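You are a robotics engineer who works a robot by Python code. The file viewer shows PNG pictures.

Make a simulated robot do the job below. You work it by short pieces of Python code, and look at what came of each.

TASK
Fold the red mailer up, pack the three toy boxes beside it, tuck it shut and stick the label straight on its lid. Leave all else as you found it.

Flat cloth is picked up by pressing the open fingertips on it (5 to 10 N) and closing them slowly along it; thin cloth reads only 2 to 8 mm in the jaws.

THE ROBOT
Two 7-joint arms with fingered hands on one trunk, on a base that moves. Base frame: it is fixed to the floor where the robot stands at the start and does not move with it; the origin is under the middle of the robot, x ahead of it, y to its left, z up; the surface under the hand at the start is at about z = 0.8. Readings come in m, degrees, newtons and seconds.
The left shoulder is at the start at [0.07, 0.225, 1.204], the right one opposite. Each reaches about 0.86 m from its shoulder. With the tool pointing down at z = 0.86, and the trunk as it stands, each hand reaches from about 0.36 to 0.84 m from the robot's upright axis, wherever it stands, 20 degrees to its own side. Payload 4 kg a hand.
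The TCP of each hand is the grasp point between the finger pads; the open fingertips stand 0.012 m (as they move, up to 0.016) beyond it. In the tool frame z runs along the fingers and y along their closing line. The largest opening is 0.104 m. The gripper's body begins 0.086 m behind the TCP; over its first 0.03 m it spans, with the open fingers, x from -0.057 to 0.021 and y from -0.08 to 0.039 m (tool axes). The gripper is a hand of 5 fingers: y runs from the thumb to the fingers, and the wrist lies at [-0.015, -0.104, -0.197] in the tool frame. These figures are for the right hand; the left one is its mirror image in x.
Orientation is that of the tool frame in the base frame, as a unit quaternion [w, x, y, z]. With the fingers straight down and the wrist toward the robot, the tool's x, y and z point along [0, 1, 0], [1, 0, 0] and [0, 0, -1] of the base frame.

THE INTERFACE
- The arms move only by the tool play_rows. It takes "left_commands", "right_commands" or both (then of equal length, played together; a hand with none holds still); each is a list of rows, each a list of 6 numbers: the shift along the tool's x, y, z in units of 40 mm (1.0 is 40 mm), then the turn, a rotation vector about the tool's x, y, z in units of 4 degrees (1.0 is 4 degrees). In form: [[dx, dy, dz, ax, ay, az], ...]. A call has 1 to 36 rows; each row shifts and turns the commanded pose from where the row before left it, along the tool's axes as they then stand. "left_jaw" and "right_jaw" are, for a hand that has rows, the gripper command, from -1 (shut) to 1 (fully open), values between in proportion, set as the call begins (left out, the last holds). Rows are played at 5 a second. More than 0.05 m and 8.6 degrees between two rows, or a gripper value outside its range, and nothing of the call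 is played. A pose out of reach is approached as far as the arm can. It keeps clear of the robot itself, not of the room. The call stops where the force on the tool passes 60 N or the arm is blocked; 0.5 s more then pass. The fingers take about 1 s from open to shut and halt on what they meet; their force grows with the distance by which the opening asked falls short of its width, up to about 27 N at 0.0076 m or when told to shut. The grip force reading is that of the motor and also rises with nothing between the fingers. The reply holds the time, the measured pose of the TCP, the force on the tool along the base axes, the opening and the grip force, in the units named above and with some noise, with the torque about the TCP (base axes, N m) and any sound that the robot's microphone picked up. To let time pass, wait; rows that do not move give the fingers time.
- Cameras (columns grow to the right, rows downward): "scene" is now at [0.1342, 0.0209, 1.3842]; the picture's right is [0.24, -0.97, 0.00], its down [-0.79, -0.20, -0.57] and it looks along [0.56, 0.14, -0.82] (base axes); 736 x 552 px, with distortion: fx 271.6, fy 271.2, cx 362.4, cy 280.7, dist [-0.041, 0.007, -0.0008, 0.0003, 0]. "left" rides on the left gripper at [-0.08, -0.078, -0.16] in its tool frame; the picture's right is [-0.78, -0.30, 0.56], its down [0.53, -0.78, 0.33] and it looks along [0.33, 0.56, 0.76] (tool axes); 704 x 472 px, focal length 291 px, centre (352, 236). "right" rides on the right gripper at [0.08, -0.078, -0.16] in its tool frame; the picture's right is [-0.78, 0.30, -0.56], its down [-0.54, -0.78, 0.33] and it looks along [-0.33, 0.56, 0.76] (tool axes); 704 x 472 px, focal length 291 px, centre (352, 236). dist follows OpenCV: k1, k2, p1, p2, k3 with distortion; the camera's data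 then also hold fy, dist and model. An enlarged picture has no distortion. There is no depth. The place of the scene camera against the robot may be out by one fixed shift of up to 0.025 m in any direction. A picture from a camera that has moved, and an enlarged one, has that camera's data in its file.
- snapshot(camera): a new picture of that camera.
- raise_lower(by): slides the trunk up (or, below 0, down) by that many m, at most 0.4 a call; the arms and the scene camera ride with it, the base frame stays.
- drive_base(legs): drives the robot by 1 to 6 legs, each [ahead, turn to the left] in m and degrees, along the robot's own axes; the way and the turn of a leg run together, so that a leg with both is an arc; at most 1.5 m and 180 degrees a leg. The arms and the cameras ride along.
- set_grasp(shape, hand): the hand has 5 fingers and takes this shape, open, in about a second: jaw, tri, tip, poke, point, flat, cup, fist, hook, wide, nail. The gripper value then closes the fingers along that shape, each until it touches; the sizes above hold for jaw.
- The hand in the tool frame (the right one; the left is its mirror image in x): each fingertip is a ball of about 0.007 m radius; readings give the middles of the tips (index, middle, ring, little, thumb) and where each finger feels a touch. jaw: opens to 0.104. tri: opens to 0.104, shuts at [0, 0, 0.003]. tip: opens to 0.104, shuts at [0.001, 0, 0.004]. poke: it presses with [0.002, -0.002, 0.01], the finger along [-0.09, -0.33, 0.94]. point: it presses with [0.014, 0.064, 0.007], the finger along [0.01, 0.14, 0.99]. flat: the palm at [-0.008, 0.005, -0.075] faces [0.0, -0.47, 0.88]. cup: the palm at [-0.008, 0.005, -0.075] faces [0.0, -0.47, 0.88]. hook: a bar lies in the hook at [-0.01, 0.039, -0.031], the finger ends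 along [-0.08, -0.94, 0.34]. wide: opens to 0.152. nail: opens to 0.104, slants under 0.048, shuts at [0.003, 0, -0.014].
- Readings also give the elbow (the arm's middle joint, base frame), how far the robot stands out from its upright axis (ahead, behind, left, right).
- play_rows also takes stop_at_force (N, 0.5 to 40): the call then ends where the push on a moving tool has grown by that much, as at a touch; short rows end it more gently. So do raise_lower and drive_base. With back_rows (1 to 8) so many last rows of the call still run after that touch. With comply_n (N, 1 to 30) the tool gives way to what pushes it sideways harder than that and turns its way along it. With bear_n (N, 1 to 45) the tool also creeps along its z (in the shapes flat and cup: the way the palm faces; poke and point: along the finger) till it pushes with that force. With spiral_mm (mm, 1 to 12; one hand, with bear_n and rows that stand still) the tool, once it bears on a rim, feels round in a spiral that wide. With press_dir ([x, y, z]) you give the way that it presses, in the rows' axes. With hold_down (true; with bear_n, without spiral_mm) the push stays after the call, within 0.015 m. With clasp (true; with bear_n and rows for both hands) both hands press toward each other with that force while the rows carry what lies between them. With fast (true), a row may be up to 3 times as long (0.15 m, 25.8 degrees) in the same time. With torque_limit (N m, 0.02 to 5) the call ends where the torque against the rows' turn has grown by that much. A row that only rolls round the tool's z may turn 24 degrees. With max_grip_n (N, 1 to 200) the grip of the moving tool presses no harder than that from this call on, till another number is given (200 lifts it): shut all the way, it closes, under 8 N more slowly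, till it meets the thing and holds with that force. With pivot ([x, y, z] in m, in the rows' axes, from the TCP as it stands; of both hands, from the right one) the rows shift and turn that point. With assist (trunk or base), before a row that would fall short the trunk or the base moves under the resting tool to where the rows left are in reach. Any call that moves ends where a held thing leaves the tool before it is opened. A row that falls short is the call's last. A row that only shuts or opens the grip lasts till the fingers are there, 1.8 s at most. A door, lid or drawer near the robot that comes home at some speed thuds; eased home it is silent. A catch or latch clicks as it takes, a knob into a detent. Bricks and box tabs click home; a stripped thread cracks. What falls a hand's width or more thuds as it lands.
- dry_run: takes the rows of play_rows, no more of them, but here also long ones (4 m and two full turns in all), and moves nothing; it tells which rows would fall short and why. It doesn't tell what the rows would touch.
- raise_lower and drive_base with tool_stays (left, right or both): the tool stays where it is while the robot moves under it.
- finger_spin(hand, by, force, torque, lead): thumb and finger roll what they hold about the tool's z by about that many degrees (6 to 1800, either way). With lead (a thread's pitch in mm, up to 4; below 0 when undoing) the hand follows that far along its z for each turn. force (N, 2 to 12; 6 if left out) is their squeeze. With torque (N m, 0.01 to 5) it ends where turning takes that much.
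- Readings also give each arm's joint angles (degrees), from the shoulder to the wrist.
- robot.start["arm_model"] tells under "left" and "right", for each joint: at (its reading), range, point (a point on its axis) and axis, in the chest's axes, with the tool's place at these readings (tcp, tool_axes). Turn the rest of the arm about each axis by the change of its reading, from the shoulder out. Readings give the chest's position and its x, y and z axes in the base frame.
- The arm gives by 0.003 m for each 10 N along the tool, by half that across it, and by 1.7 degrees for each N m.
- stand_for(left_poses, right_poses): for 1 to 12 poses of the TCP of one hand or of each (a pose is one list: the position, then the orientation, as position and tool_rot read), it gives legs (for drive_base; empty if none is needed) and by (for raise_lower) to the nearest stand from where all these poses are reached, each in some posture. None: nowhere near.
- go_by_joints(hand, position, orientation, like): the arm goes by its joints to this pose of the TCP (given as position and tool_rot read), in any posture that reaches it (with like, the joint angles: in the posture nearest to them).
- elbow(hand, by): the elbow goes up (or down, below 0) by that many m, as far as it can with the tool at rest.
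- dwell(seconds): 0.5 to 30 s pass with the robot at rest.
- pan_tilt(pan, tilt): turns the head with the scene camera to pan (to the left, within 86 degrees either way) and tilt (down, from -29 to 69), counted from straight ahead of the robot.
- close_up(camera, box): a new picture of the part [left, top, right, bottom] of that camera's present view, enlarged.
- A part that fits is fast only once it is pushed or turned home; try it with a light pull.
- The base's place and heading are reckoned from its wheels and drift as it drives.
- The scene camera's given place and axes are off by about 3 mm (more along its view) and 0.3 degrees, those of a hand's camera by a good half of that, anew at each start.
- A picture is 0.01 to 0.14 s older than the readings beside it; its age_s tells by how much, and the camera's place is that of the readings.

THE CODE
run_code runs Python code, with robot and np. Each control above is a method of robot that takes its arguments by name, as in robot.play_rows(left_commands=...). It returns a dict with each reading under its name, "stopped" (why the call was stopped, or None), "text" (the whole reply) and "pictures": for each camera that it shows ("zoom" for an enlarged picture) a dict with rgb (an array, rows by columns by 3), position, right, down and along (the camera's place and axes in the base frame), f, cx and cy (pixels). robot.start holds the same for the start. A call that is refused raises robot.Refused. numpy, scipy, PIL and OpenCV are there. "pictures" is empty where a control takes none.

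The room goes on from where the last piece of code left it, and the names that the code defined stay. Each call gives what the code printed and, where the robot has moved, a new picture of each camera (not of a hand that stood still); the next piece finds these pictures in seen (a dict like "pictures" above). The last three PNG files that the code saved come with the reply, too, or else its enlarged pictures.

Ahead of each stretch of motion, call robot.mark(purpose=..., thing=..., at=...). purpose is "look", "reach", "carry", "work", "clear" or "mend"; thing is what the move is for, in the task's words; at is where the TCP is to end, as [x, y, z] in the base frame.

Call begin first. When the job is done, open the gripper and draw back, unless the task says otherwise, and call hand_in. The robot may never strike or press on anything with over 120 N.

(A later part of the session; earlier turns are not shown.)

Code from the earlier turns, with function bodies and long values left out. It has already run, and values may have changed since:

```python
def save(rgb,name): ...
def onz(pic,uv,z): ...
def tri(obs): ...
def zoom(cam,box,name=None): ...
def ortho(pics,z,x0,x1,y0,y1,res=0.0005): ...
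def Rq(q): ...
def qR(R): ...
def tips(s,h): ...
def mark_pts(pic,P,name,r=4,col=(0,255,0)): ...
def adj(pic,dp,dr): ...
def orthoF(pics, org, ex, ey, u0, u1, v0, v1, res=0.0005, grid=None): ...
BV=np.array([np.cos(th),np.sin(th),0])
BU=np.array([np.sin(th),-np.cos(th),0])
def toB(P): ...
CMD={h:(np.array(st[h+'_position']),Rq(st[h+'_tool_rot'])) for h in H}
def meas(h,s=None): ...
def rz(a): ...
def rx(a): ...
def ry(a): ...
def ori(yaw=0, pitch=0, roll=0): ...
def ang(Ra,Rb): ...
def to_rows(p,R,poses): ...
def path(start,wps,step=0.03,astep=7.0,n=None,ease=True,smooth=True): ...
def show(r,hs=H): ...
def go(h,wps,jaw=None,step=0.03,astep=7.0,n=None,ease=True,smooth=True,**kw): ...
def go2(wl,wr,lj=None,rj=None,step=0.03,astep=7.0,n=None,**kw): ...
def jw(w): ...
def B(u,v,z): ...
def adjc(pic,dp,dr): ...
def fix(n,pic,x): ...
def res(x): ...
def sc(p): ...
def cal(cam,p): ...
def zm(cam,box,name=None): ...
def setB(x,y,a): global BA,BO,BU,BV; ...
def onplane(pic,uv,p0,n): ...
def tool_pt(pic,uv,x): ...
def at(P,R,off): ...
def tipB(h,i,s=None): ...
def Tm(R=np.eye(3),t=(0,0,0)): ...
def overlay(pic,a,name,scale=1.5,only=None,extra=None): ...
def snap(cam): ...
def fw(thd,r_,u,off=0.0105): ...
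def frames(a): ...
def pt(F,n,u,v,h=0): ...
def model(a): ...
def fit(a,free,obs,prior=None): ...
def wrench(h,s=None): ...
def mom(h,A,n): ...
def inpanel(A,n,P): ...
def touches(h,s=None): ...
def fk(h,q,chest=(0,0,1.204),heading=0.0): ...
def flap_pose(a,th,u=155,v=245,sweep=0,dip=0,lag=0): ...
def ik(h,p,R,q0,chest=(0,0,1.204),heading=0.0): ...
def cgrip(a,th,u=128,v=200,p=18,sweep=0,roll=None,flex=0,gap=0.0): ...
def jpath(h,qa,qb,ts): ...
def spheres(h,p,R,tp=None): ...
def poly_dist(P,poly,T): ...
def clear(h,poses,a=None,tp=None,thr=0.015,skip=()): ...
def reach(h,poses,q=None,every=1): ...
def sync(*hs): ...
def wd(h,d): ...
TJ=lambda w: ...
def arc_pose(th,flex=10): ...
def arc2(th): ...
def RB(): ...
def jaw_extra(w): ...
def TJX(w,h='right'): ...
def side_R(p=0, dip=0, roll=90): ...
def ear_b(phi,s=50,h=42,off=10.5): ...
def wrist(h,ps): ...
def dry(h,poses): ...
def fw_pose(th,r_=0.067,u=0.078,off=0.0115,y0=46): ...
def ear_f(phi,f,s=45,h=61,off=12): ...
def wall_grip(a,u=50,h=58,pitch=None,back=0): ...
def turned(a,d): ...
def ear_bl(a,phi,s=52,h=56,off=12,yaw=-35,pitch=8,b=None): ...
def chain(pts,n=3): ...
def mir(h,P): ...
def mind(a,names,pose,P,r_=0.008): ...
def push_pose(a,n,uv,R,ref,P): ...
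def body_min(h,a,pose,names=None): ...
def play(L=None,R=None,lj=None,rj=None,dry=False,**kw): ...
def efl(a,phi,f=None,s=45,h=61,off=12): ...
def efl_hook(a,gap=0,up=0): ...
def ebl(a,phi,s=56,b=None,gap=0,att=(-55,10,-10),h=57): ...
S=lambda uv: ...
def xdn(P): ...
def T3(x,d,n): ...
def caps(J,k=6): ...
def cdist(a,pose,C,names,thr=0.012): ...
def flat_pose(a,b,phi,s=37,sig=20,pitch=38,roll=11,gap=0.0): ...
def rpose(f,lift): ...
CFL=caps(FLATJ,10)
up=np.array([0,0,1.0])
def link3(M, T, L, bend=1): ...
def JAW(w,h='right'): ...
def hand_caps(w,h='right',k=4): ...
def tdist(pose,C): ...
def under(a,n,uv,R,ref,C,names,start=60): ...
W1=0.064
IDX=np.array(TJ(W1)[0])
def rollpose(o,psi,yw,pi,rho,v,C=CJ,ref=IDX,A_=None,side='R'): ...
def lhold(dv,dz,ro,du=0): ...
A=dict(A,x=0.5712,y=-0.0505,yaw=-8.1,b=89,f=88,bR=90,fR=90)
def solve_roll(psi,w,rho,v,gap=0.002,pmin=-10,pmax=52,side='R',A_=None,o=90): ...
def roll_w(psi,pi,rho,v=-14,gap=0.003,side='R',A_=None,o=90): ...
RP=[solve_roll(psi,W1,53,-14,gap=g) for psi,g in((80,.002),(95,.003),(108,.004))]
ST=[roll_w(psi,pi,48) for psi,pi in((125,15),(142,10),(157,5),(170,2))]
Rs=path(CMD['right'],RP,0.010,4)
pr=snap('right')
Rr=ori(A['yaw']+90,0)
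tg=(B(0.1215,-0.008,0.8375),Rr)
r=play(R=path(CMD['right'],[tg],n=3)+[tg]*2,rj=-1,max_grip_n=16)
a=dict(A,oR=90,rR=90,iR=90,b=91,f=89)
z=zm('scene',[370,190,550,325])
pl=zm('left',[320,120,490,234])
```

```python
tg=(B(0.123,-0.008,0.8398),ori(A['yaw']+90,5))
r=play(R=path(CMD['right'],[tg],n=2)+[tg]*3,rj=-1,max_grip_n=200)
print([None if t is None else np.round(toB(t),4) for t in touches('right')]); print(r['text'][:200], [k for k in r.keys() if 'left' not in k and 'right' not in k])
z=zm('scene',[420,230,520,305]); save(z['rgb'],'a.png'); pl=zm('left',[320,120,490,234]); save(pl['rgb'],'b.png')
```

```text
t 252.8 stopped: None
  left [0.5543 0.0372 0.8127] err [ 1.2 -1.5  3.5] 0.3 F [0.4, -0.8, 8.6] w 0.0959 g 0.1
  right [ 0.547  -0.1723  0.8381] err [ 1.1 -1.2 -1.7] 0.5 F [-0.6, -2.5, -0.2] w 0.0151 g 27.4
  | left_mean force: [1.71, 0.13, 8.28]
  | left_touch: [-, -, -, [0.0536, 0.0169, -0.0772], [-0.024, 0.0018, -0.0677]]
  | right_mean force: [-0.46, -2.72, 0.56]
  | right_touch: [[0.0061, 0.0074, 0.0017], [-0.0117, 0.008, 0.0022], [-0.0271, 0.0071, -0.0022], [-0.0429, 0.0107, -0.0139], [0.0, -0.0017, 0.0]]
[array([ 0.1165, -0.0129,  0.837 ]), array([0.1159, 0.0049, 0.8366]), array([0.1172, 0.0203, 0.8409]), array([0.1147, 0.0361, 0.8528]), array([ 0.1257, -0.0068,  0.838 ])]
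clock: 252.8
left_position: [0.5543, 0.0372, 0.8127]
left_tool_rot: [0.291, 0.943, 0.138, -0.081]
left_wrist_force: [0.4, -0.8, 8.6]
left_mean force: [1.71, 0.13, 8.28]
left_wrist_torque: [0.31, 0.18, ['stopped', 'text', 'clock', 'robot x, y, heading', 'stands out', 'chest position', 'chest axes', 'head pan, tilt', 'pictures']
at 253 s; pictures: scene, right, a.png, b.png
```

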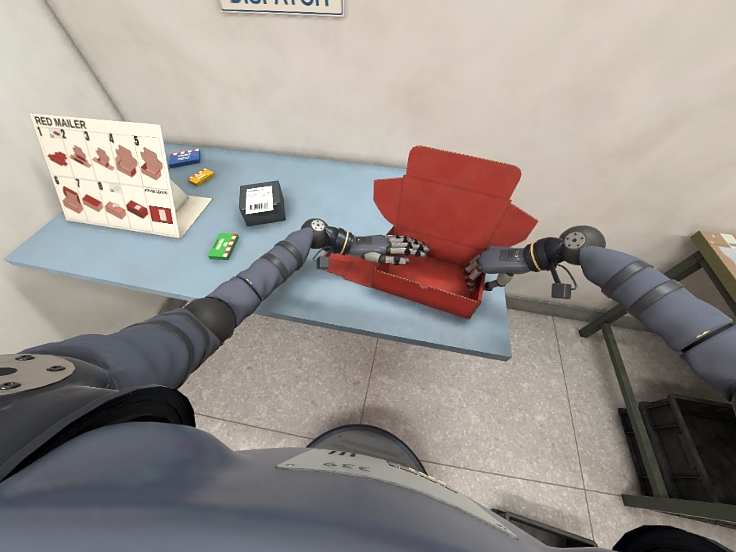

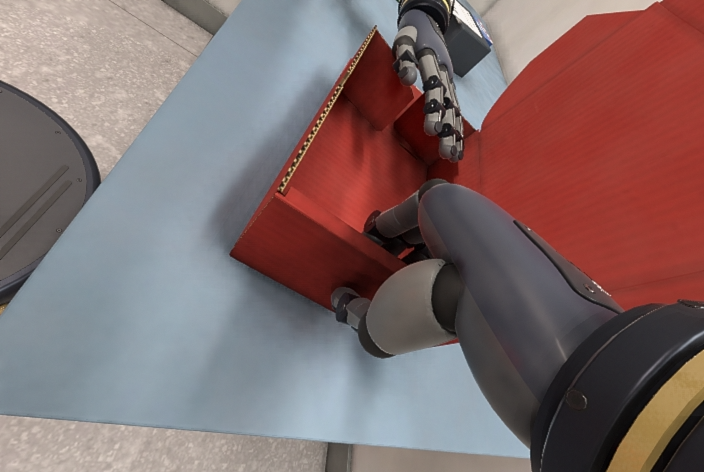

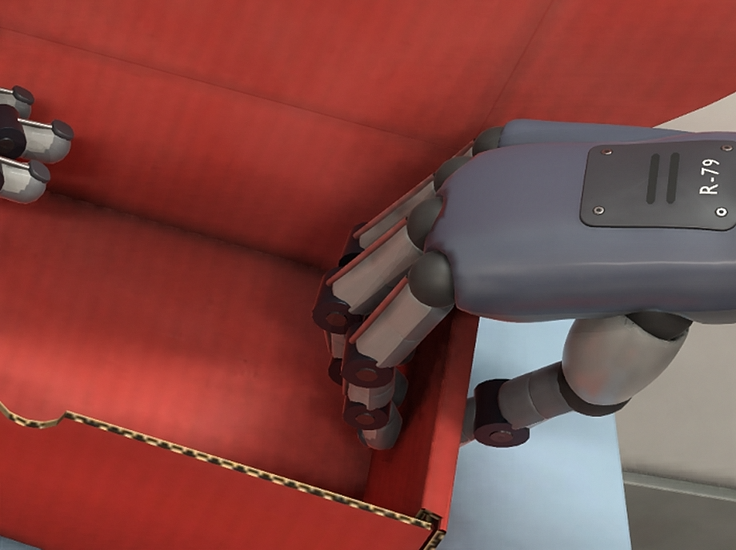

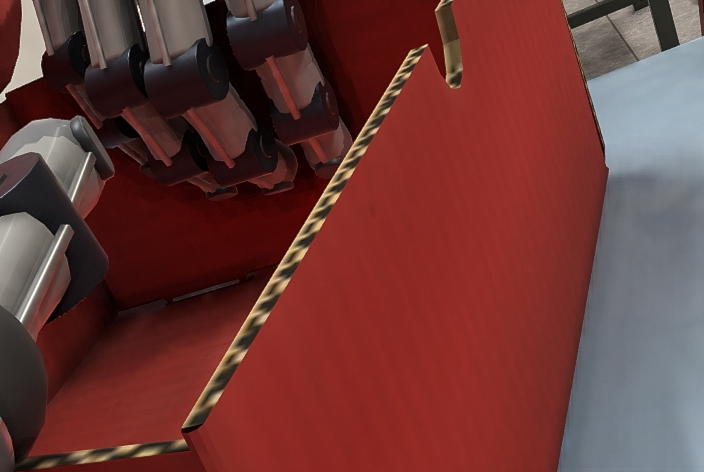

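```python
def sounds(r): return [l for l in r['text'].split('\n') if not l.startswith(('left','right','clock','trunk','robot x','stands','chest','head'))]
t1=(B(0.1235,-0.008,0.836),ori(A['yaw']+90,1)); t2=(B(0.1235,-0.008,0.832),ori(A['yaw']+90,-2))
r=play(R=path(CMD['right'],[t1,t2],n=4,ease=False)+[t2]*2)
print([None if t is None else np.round(toB(t),4) for t in touches('right')]); print(sounds(r))
z=zm('scene',[420,230,520,305]); save(z['rgb'],'a.png'); pl=zm('left',[330,160,430,227]); save(pl['rgb'],'b.png')
```

```text
t 254.4 stopped: None
  left [0.5541 0.038  0.8133] err [ 1.  -0.7  4.1] 0.3 F [2.1, -0.4, 8.0] w 0.0959 g 0.1
  right [ 0.5465 -0.1713  0.8375] err [0.6 0.3 5.5] 0.4 F [-1.1, -4.1, 10.7] w 0.013 g 27.3
  | left_mean force: [2.08, 0.02, 7.8]
  | left_touch: [-, -, -, [0.0541, 0.0176, -0.077], [-0.0219, 0.0024, -0.0684]]
  | right_mean force: [-2.0, -3.66, 10.75]
  | right_touch: [[0.0059, 0.0075, 0.0034], [-0.0111, 0.0069, 0.0018], [-0.0273, 0.0077, -0.0011], [-0.0428, 0.007, -0.0132], [-0.0006, -0.0019, -0.0006]]
[array([ 0.1157, -0.0133,  0.8338]), array([0.1162, 0.0037, 0.8355]), array([0.1154, 0.0199, 0.8385]), array([0.1157, 0.0353, 0.8507]), array([ 0.125 , -0.0068,  0.8382])]
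[]
at 254 s; pictures: scene, right, a.png, b.png
```

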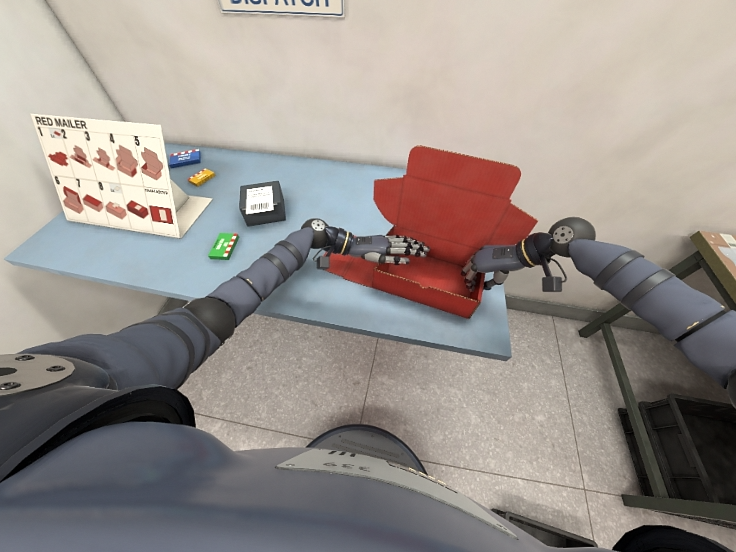

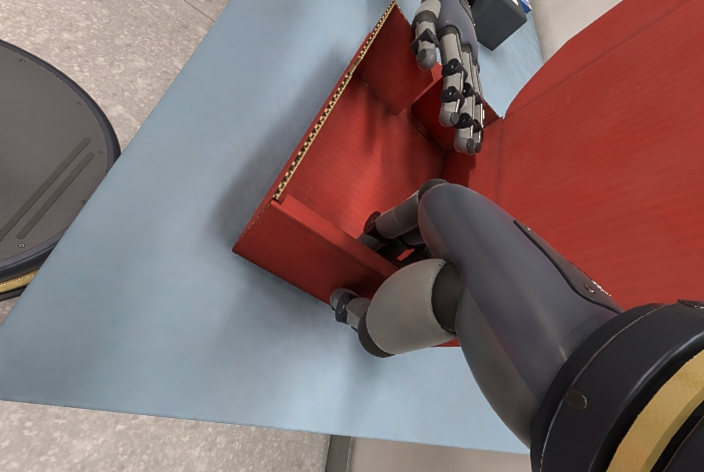

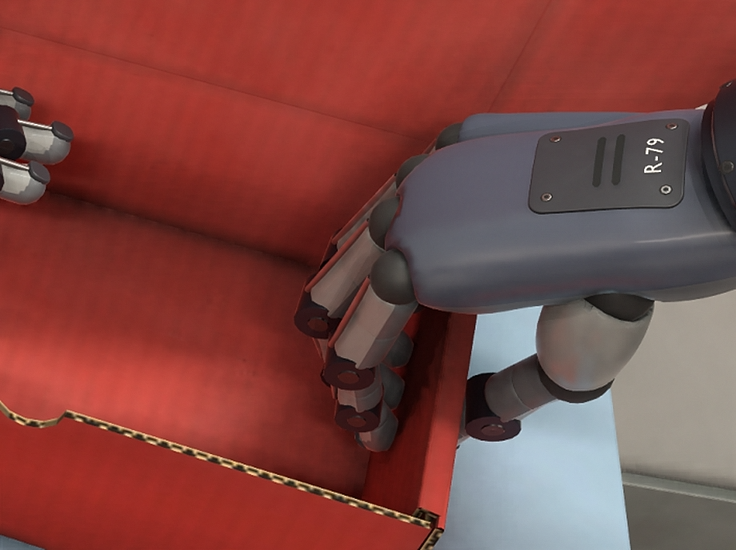

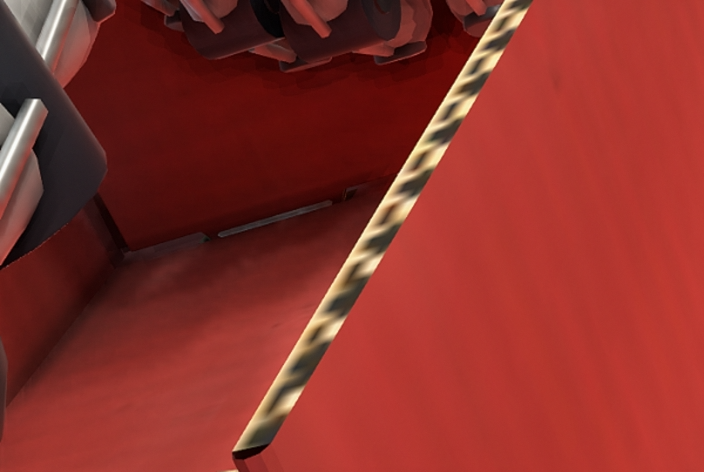

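```python
t1=(B(0.1245,-0.008,0.828),ori(A['yaw']+90,-4.5)); t2=(B(0.125,-0.008,0.824),ori(A['yaw']+90,-7))
r=play(R=path(CMD['right'],[t1,t2],n=4,ease=False)+[t2]*2)
print([None if t is None else np.round(toB(t),4) for t in touches('right')]); print(sounds(r))
z=zm('scene',[420,230,520,305]); save(z['rgb'],'a.png'); pl=zm('left',[330,160,430,227]); save(pl['rgb'],'b.png')
```

```text
t 256.1 stopped: None
  left [0.5527 0.0391 0.8146] err [-0.4  0.4  5.4] 0.3 F [1.3, 0.7, 6.4] w 0.0959 g 0.1
  right [ 0.5473 -0.1708  0.8351] err [ 1.6  2.3 11.1] 0.8 F [-3.8, -3.8, 23.1] w 0.0132 g 27.1
  | left_mean force: [1.85, 0.23, 6.98]
  | left_touch: [-, -, -, -, [-0.0216, 0.0018, -0.068]]
  | right_mean force: [-3.16, -3.79, 22.46]
  | right_touch: [[0.0055, 0.0071, 0.0032], [-0.0112, 0.0071, 0.0023], [-0.0271, 0.0066, -0.0007], -, [-0.0002, -0.0037, 0.0001]]
  | heard: click, click
[array([ 0.1158, -0.0121,  0.831 ]), array([0.1157, 0.0046, 0.8321]), array([0.1159, 0.0204, 0.8353]), None, array([ 0.1262, -0.0065,  0.8354])]
['heard: click, click']
at 256 s; pictures: scene, right, a.png, b.png
```

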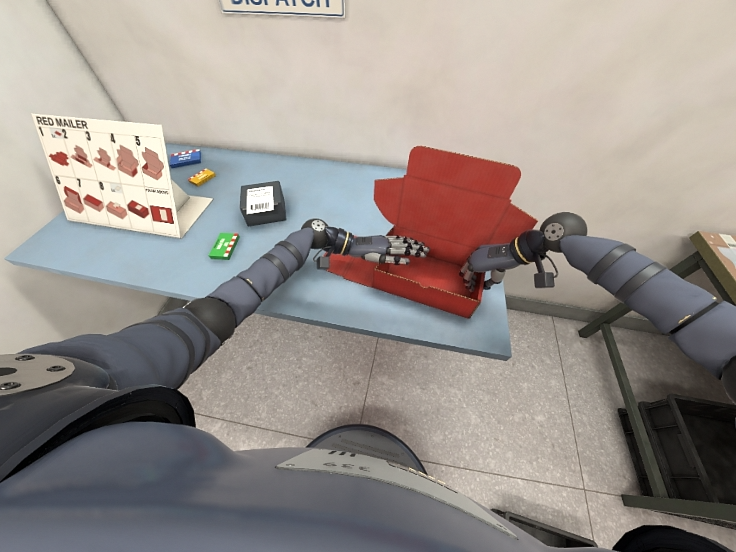

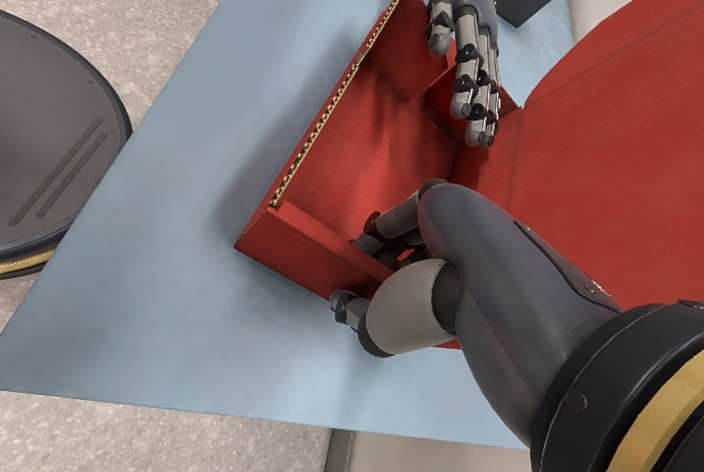

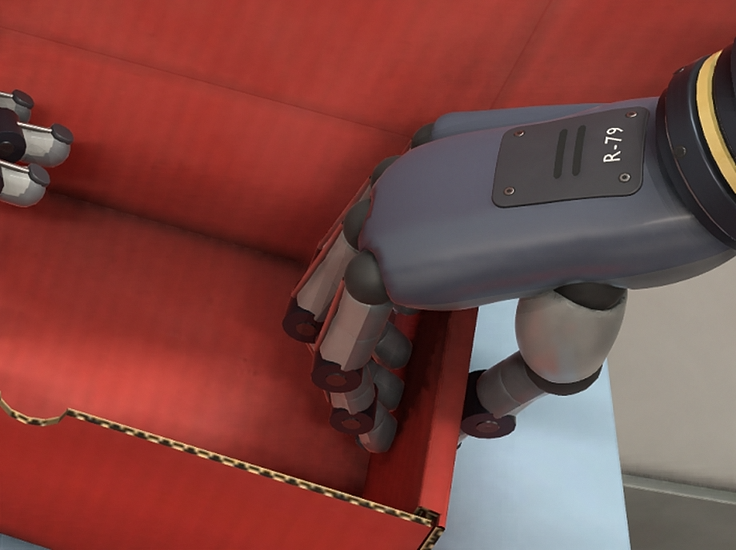

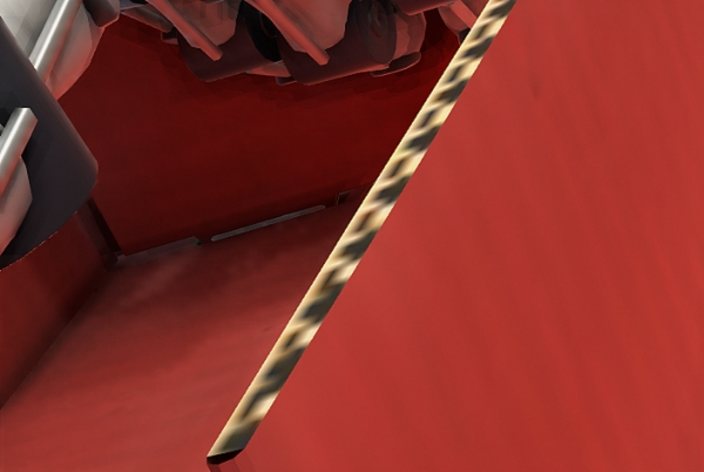

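```python
zr=zm('right',[230,170,330,237]); save(zr['rgb'],'a.png')
pl=zm('left',[345,180,395,214]); save(np.clip((pl['rgb']/255.)**0.6*255,0,255),'b.png')
z=zm('scene',[455,280,505,318]); save(z['rgb'],'c.png')
```

```text
at 256 s; pictures: a.png, b.png, c.png
```

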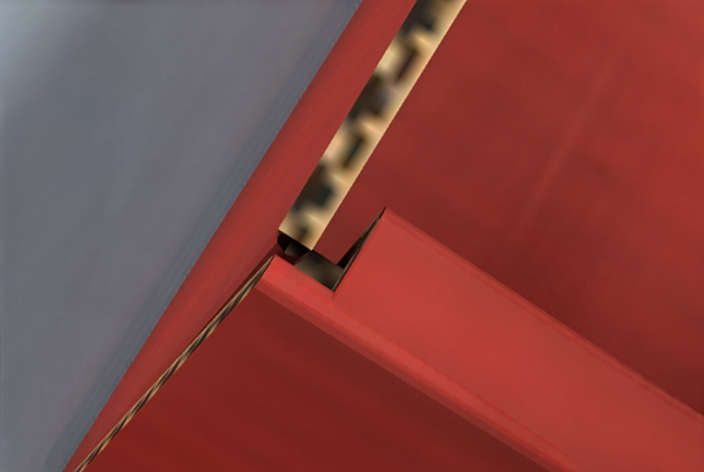

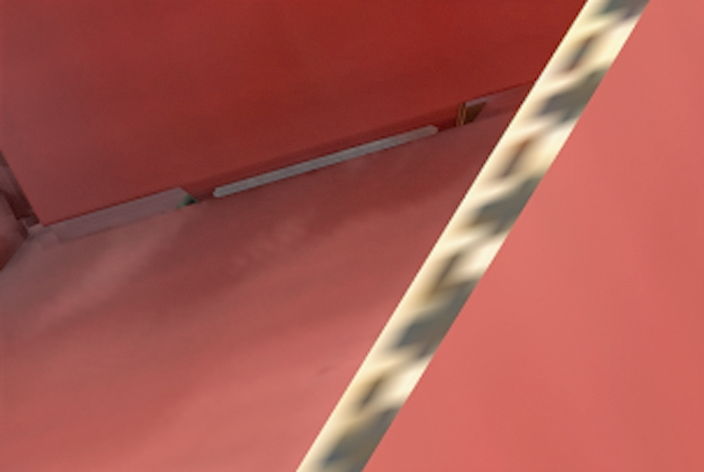

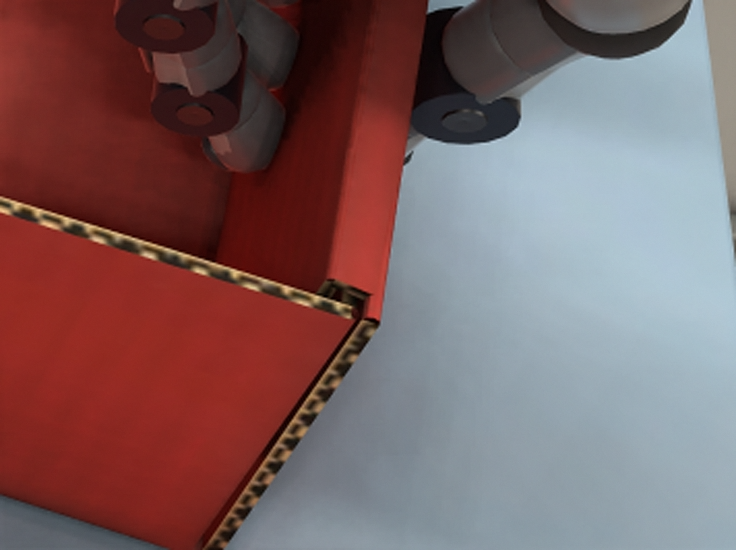

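```python
t1=(B(0.1255,-0.007,0.8205),ori(A['yaw']+90,-10)); t2=(B(0.126,-0.0065,0.817),ori(A['yaw']+90,-13))
r=play(R=path(CMD['right'],[t1,t2],n=4,ease=False)+[t2]*2)
print([None if t is None else np.round(toB(t),4) for t in touches('right')]); print(sounds(r))
pl=zm('left',[340,180,390,214]); save(np.clip((pl['rgb']/255.)**0.6*255,0,255),'b.png')
z=zm('scene',[455,280,505,318]); save(z['rgb'],'c.png')
```

```text
t 257.8 stopped: None
  left [0.5509 0.0403 0.8136] err [-2.2  1.6  4.4] 0.1 F [0.6, 0.6, 7.9] w 0.0959 g 0.1
  right [ 0.5471 -0.1698  0.8317] err [ 0.1  4.5 14.7] 0.7 F [-3.5, -1.9, 27.2] w 0.0135 g 26.3
  | left_mean force: [2.37, -0.15, 6.71]
  | left_touch: [-, -, -, -, [-0.0222, 0.0012, -0.0687]]
  | right_mean force: [-4.38, -1.23, 27.06]
  | right_touch: [[0.006, 0.0061, 0.003], [-0.0114, 0.0065, 0.0029], [-0.0269, 0.0062, -0.0005], -, [0.0007, -0.004, 0.0]]
[array([ 0.1162, -0.013 ,  0.8274]), array([0.1158, 0.0044, 0.8275]), array([0.1154, 0.0199, 0.831 ]), None, array([ 0.1254, -0.0078,  0.8326])]
[]
at 258 s; pictures: scene, right, b.png, c.png
```

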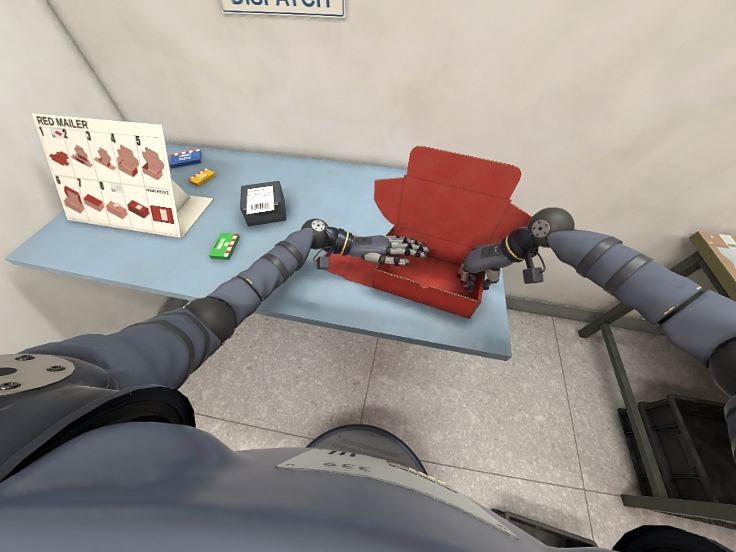

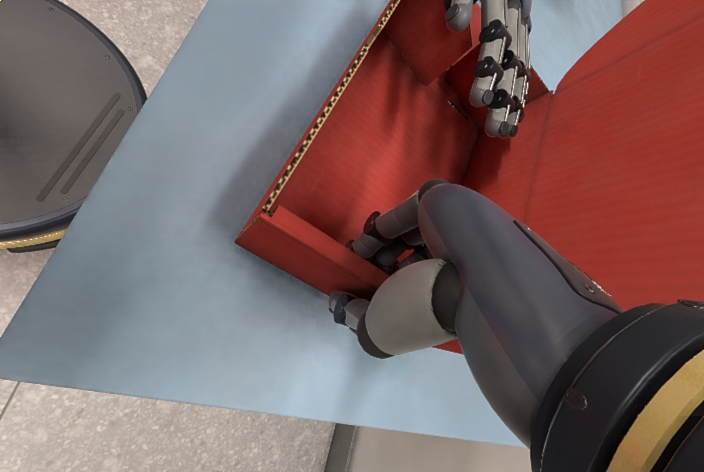

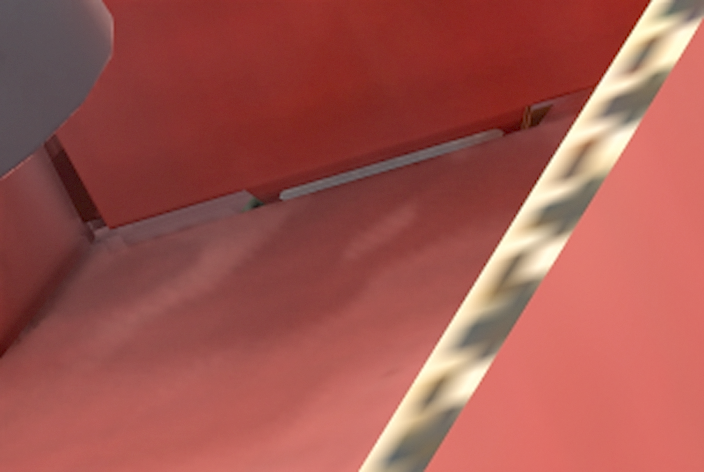

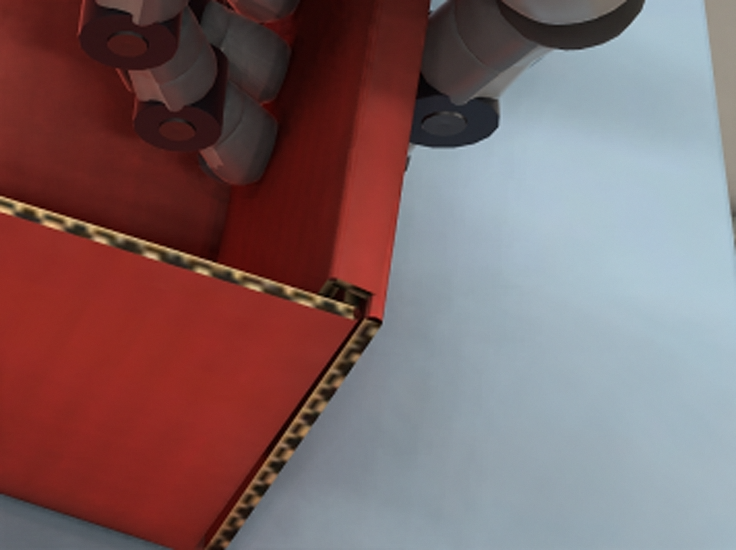

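```python
A=dict(A,oR=90,rR=80,iR=100,b=91,f=89,bR=90,fR=90,bL=74,fL=108,x=0.5708,y=-0.0495)
A2=dict(A,x=0.476,y=-0.045,yaw=16.0)
def carry(ps,a0,a1,k=1.0):
    d=(a1['yaw']-a0['yaw'])*k; c0=np.array([a0['x'],a0['y'],0]); c1=c0+k*(np.array([a1['x'],a1['y'],0])-c0)
    return (c1+rz(d)@(ps[0]-c0),rz(d)@ps[1])
pm=meas('right')[0]
R1=(pm+np.array([0,0,0.0003]),ori(A['yaw']+90,-8)); L1=(CMD['left'][0]+up*0.0022,CMD['left'][1])
ks=np.cumsum([.4,.8,1,1,1,1,1,.8,.4]); ks/=ks[-1]
Rs=path(CMD['right'],[R1],n=3)+[carry(R1,A,A2,k) for k in ks]; Ls=path(CMD['left'],[L1],n=3)+[carry(L1,A,A2,k) for k in ks]
play(L=Ls,R=Rs,dry=True); q=reach('right',Rs,every=4); ql=reach('left',Ls,every=4)
CL=hand_caps(W1,'left'); IDL=IDX*np.array([-1,1,1])
a2=dict(A2,fL=78)
LP=[]
for o,psi,yw,pi,rho,v in((0,0,-45,64,48,-52),(8,14,-47,60,50,-52),(16,22,-50,56,52,-50),(28,24,-56,52,54,-44),(42,22,-66,49,55,-34),(58,18,-76,46,55,-24),(74,16,-85,45,55,-17),(88,18,-90,46,55,-14)):
    ps,a,off=rollpose(o,psi,a2['yaw']+yw,pi,rho,v,CL,IDL,a2,'L'); LP.append(ps); w=wrist('left',ps)
    print(o,round(off),np.round(ps[0],3),np.round(w,3),round(np.linalg.norm(w-[0.07,0.225,1.204]),3),cdist(a,ps,CL,['iL','oL','f','lid','dL','b']),tdist(ps,CL))
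q=reach('left',LP,q=ql)
```

```text
every row is in reach
left fingertips at the last pose, as now bent (base frame): [[0.469, -0.022, 0.886], [0.493, -0.018, 0.881], [0.504, 0.002, 0.876], [0.507, 0.035, 0.869], [0.42, -0.002, 0.89]]
right fingertips at the last pose, as now bent (base frame): [[0.495, -0.156, 0.827], [0.511, -0.151, 0.828], [0.526, -0.145, 0.831], [0.54, -0.139, 0.842], [0.505, -0.172, 0.831]]
0:0/0[ 64  39 -79  80 -90  63 132]
4:0/0[ 65  41 -81  81 -84  61 126]
8:0/0[ 66  41 -83  83 -80  65 115]
11:0/0[ 67  41 -84  84 -79  67 109]
0:0/0[ 33  18 -31  63 101 -66 -71]
4:0/0[ 26  21 -29  73  98 -60 -65]
8:0/0[ 12  33 -36  99  89 -35 -46]
11:0/0[  4  35 -37 110  70 -26 -29]
0 46 [0.34  0.205 0.723] [0.153 0.326 0.716] 0.505 {'idx/iL': np.float64(7.2), 'mid/iL': np.float64(1.5), 'ring/iL': np.float64(10.1)} (11, 'ring')
8 32 [0.336 0.216 0.773] [0.153 0.343 0.781] 0.447 {'idx/iL': np.float64(1.5), 'mid/iL': np.float64(3.7)} (14, 'ring')
16 22 [0.339 0.212 0.812] [0.164 0.348 0.836] 0.399 {'idx/iL': np.float64(1.4), 'mid/iL': np.float64(4.4)} (40, 'ring')
28 16 [0.349 0.202 0.848] [0.191 0.354 0.887] 0.363 {'idx/iL': np.float64(1.6), 'mid/iL': np.float64(5.2)} (50, 'thb')
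42 13 [0.368 0.186 0.878] [0.24  0.362 0.928] 0.352 {'idx/iL': np.float64(1.4), 'mid/iL': np.float64(3.9)} (50, 'thb')
58 11 [0.39  0.164 0.901] [0.296 0.357 0.963] 0.356 {'idx/iL': np.float64(1.4), 'mid/iL': np.float64(3.0), 'ring/iL': np.float64(10.1)} (63, 'thb')
74 11 [0.41  0.134 0.915] [0.348 0.338 0.981] 0.374 {'idx/iL': np.float64(1.4), 'mid/iL': np.float64(2.2), 'ring/iL': np.float64(5.8)} (77, 'thb')
88 12 [0.426 0.101 0.919] [0.381 0.31  0.981] 0.393 {'idx/iL': np.float64(2.3), 'mid/iL': np.float64(1.4), 'ring/iL': np.float64(4.5)} (80, 'thb')
0:0/0[-21  40 -37  82  28  59  -4]
1:0/0[-24  53 -40  98  41  53 -11]
2:0/0[-22  64 -44 109  52  48 -18]
3:0/0[-15  73 -48 117  57  41 -18]
4:0/0[ -3  77 -51 120  46  31  -1]
5:0/0[ 17  77 -60 119  23  25  27]
6:0/0[ 37  72 -73 115   3  26  51]
7:0/0[ 43  65 -77 111  -4  28  59]
7:0/0[ 42  65 -76 111  -6  28  60]
at 258 s; pictures: scene
```

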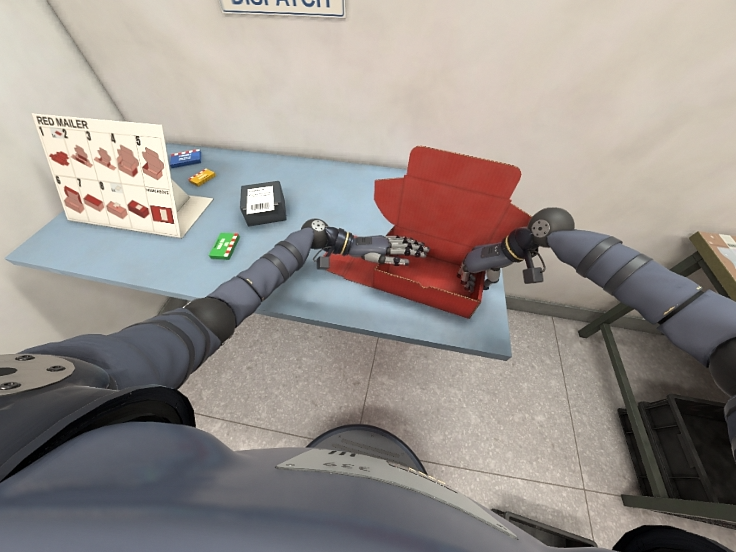

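```python
A2=dict(A,x=0.474,y=-0.045,yaw=18.5)
Rs=path(CMD['right'],[R1],n=3)+[R1]+[carry(R1,A,A2,k) for k in ks]; Ls=path(CMD['left'],[L1],n=3)+[L1]+[carry(L1,A,A2,k) for k in ks]
robot.mark(purpose='carry',thing='red mailer',at=[float(x) for x in Rs[-1][0]])
r=play(L=Ls,R=Rs)
z=zm('scene',[230,130,560,380]); overlay(z,A2,'a.png'); pl=snap('left'); overlay(pl,A2,'b.png'); pr=snap('right'); overlay(pr,A2,'c.png')
```

```text
t 260.9 stopped: None
  left [0.4202 0.0265 0.8138] err [1.5 0.6 2.4] 0.4 F [1.8, 0.4, 6.1] w 0.0959 g 0.1
  right [ 0.5066 -0.1615  0.832 ] err [-0.1  1.7  0. ] 0.1 F [-0.5, -0.6, 5.0] w 0.0123 g 27.0
  | left_touch: [-, -, -, -, [-0.021, 0.0031, -0.0683]]
  | right_touch: [[0.0055, 0.0069, 0.0029], [-0.0102, 0.0073, 0.0026], [-0.0276, 0.006, -0.001], -, [-0.0003, -0.0034, -0.0002]]
at 261 s; pictures: scene, right, left, a.png, b.png, c.png
```

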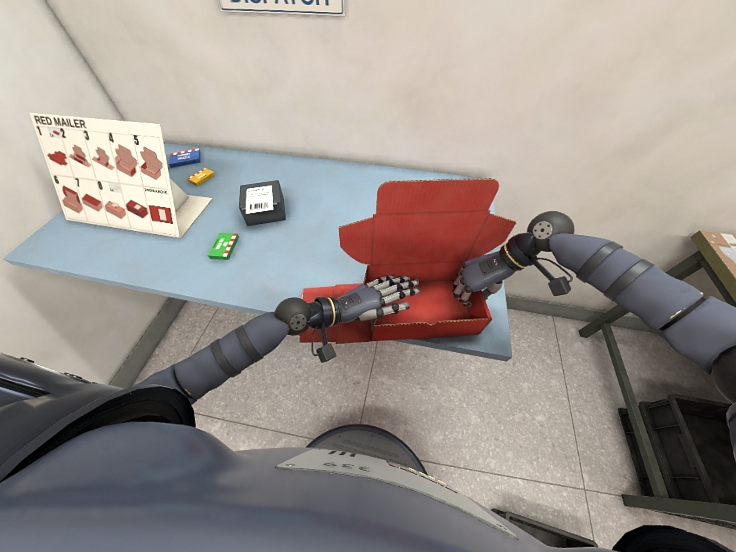

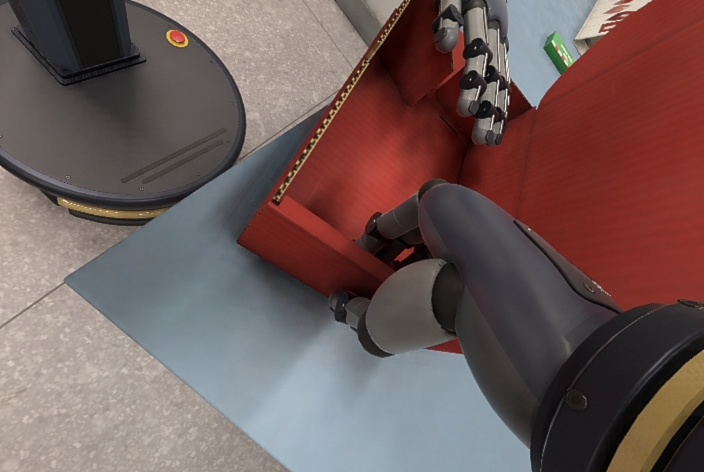

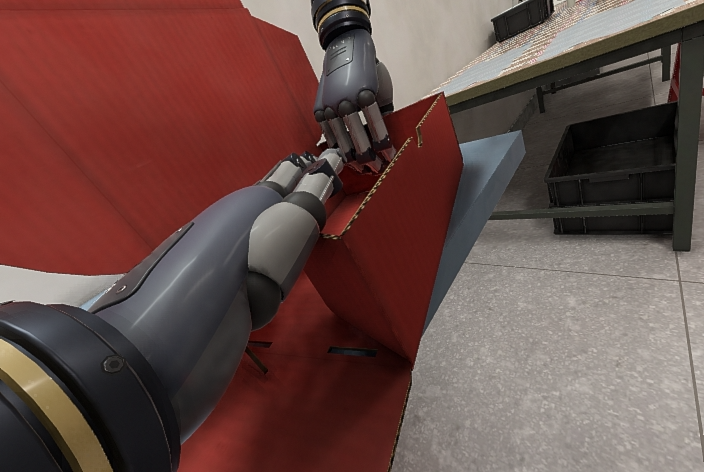

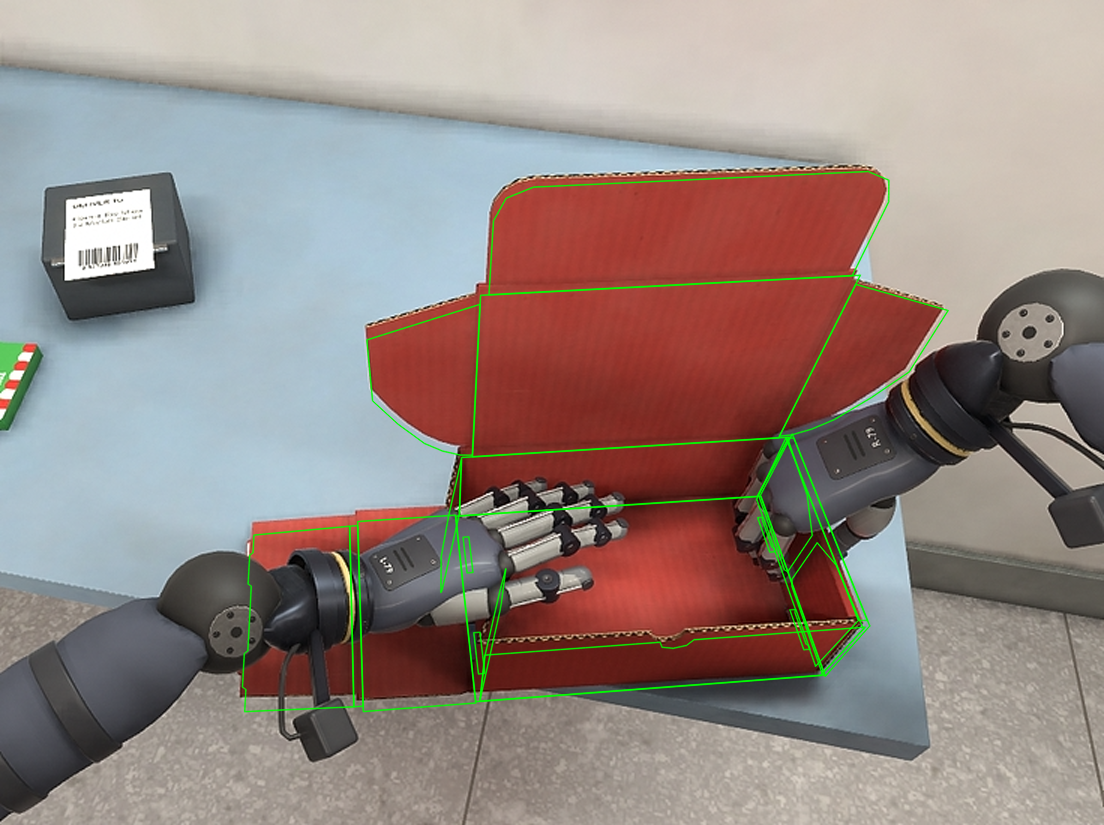

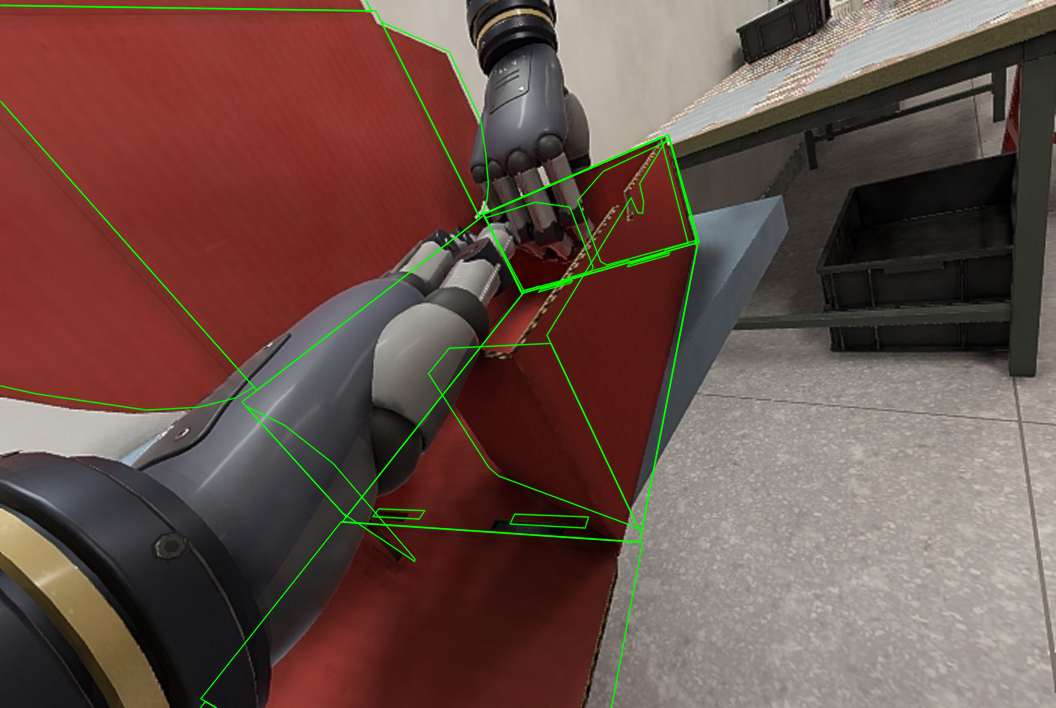

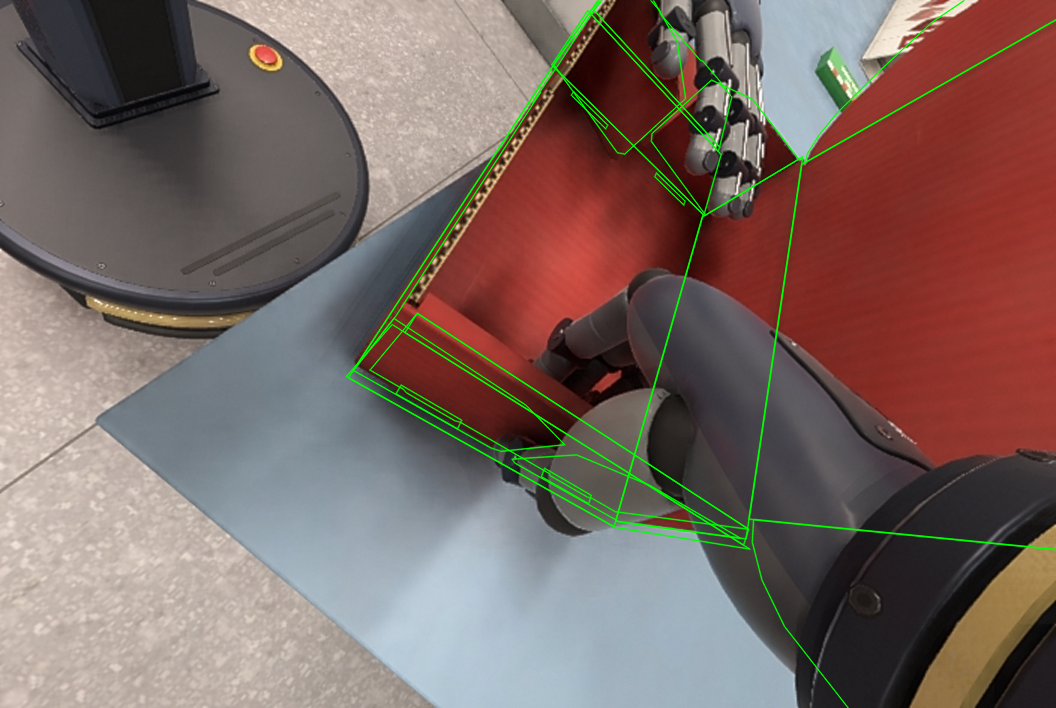

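```python
obs=[(z,1.5,(253,522),('iL',-287.5,73.5)),(z,1.5,(241,695),('iL',-287.5,-73.5)),(z,1.5,(356,510),('oL',-205,80)),(z,1.5,(476,284),('lid',-115,312)),(z,1.5,(853,269),('lid',115,312)),(z,1.5,(481,641),('f',-123,-157.5)),(z,1.5,(858,621),('f',123,-157.5)),(z,1.5,(825,674),('base',126,-79)),(pr,1.5,(356,364),('base',126,-79,-1.4)),(pr,1.5,(413,303),('f',123,-157.5)),(pl,1.5,(513,353),('f',-123,-157.5)),(pl,1.5,(401,560),('bL',-198,84))]
A=fit(A2,['x','y','yaw','f','b','bL'],obs); setB(A['x'],A['y'],A['yaw']); A['fL']=78
LP=[]
for o,psi,yw,pi,rho,v in((0,0,-45,64,48,-54),(8,14,-47,60,50,-53),(16,22,-50,56,52,-50),(28,24,-56,52,54,-44),(42,22,-66,49,55,-34),(58,18,-76,46,55,-24),(74,16,-85,45,55,-17),(88,18,-90,46,55,-14)):
    ps,a,off=rollpose(o,psi,A['yaw']+yw,pi,rho,v,CL,IDL,A,'L'); LP.append(ps); print(o,np.round(ps[0],3),tdist(ps,CL))
fd=LP[0][1][:,2]*[1,1,0]; fd/=np.linalg.norm(fd)
stage=(LP[0][0]-0.085*fd+up*0.012,LP[0][1])
c=CMD['left']
Ls=path(c,[(c[0]+up*0.025-0.015*BU,c[1]),(c[0]+up*0.02-0.10*BU-0.075*BV,ori(A['yaw']-58,48)),stage],0.033,7)
CFLB=CFL+[x for x in CL if x[0] not in('idx','mid','ring','lit','thb')]
print([ (cdist(A,q_,CFLB,['iL','oL','f','fL','bL']),tdist(q_,CFLB)[0]) for q_ in Ls]); print(dry('left',Ls))
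cr=CMD['right']; Rh=(B(0.1205,-0.008,0.8225),ori(A['yaw']+90,-9))
print(np.round([toB(Rh[0]+Rh[1]@t) for t in np.array(TJ(0.104))],4), cdist(A,Rh,hand_caps(0.104),['iR','oR','rR','b','lid','base']))
Rs=[cr]*3+path(cr,[Rh],n=4)
robot.mark(purpose='reach',thing='left side wall of the red mailer',at=[float(x) for x in stage[0]])
r=play(L=Ls,R=Rs,rj=1)
print(sounds(r),[None if t is None else np.round(toB(t),4) for t in touches('right')])
r=robot.set_grasp(shape='jaw',hand='left'); LAST=r; show(r)
z=zm('scene',[230,130,560,380]); overlay(z,A,'a.png'); z2=zm('scene',[440,260,520,330]); save(z2['rgb'],'b.png')
```

```text
{'x': 0.4768, 'y': -0.0408, 'z': 0.803, 'yaw': 17.0, 'f': 90.0, 'fR': 90, 'tx': 0, 'ty': 0, 'b': 90.0, 'oR': 90, 'lid': -1.0, 'dR': 1.9, 'bR': 90, 'fL': 108, 'bL': 75.5, 'rR': 80, 'iR': 100}
[0.6 2.1 1.1 1.2 1.6 4.2 2.7 5.4 3.1 1.9 1.6 0.1]
0 [0.335 0.206 0.723] (17, 'ring')
8 [0.331 0.217 0.773] (18, 'ring')
16 [0.335 0.213 0.812] (41, 'ring')
28 [0.346 0.204 0.848] (53, 'thb')
42 [0.365 0.188 0.878] (52, 'thb')
58 [0.387 0.167 0.901] (63, 'thb')
74 [0.408 0.137 0.915] (77, 'thb')
88 [0.424 0.104 0.919] (80, 'thb')
[({'thb/fL': np.float64(2.0)}, 72), ({}, 81), ({}, 82), ({}, 96), ({}, 102), ({}, 105), ({}, 104), ({}, 100), ({}, 96), ({}, 91), ({}, 88), ({}, 86)]
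every row is in reach
[[ 0.0627 -0.014   0.8103]
 [ 0.0629  0.003   0.8093]
 [ 0.0612  0.02    0.8131]
 [ 0.0587  0.035   0.8289]
 [ 0.1801 -0.008   0.8299]] {'idx/base': np.float64(0.3), 'mid/base': np.float64(-0.7), 'ring/base': np.float64(3.1)}
t 264.2 stopped: None
  left [0.2599 0.2446 0.7357] err [ 0.4 -1.4  0.6] 0.3 F [0.1, 0.7, 0.6] w 0.0959 g 0.0
  right [ 0.5052 -0.1584  0.824 ] err [0.8 0.  1.5] 0.5 F [-0.3, -2.3, 5.9] w 0.0983 g 0.0
  | right_touch: [-, [-0.0089, 0.0611, 0.0114], -, -, -]
[] [None, array([0.062 , 0.0016, 0.8037]), None, None, None]
t 265.1 stopped: None
  left [0.2602 0.2446 0.7359] err [ 0.7 -1.4  0.8] 0.1 F [-0.3, 0.2, -0.3] w 0.0988 g 0.0
  right [ 0.5057 -0.1577  0.8241] err [1.3 0.7 1.6] 0.4 F [0.1, -1.6, 4.2] w 0.0981 g 0.1
  | right_touch: [-, [-0.0076, 0.0624, 0.0112], -, -, -]
at 265 s; pictures: scene, right, left, a.png, b.png
```

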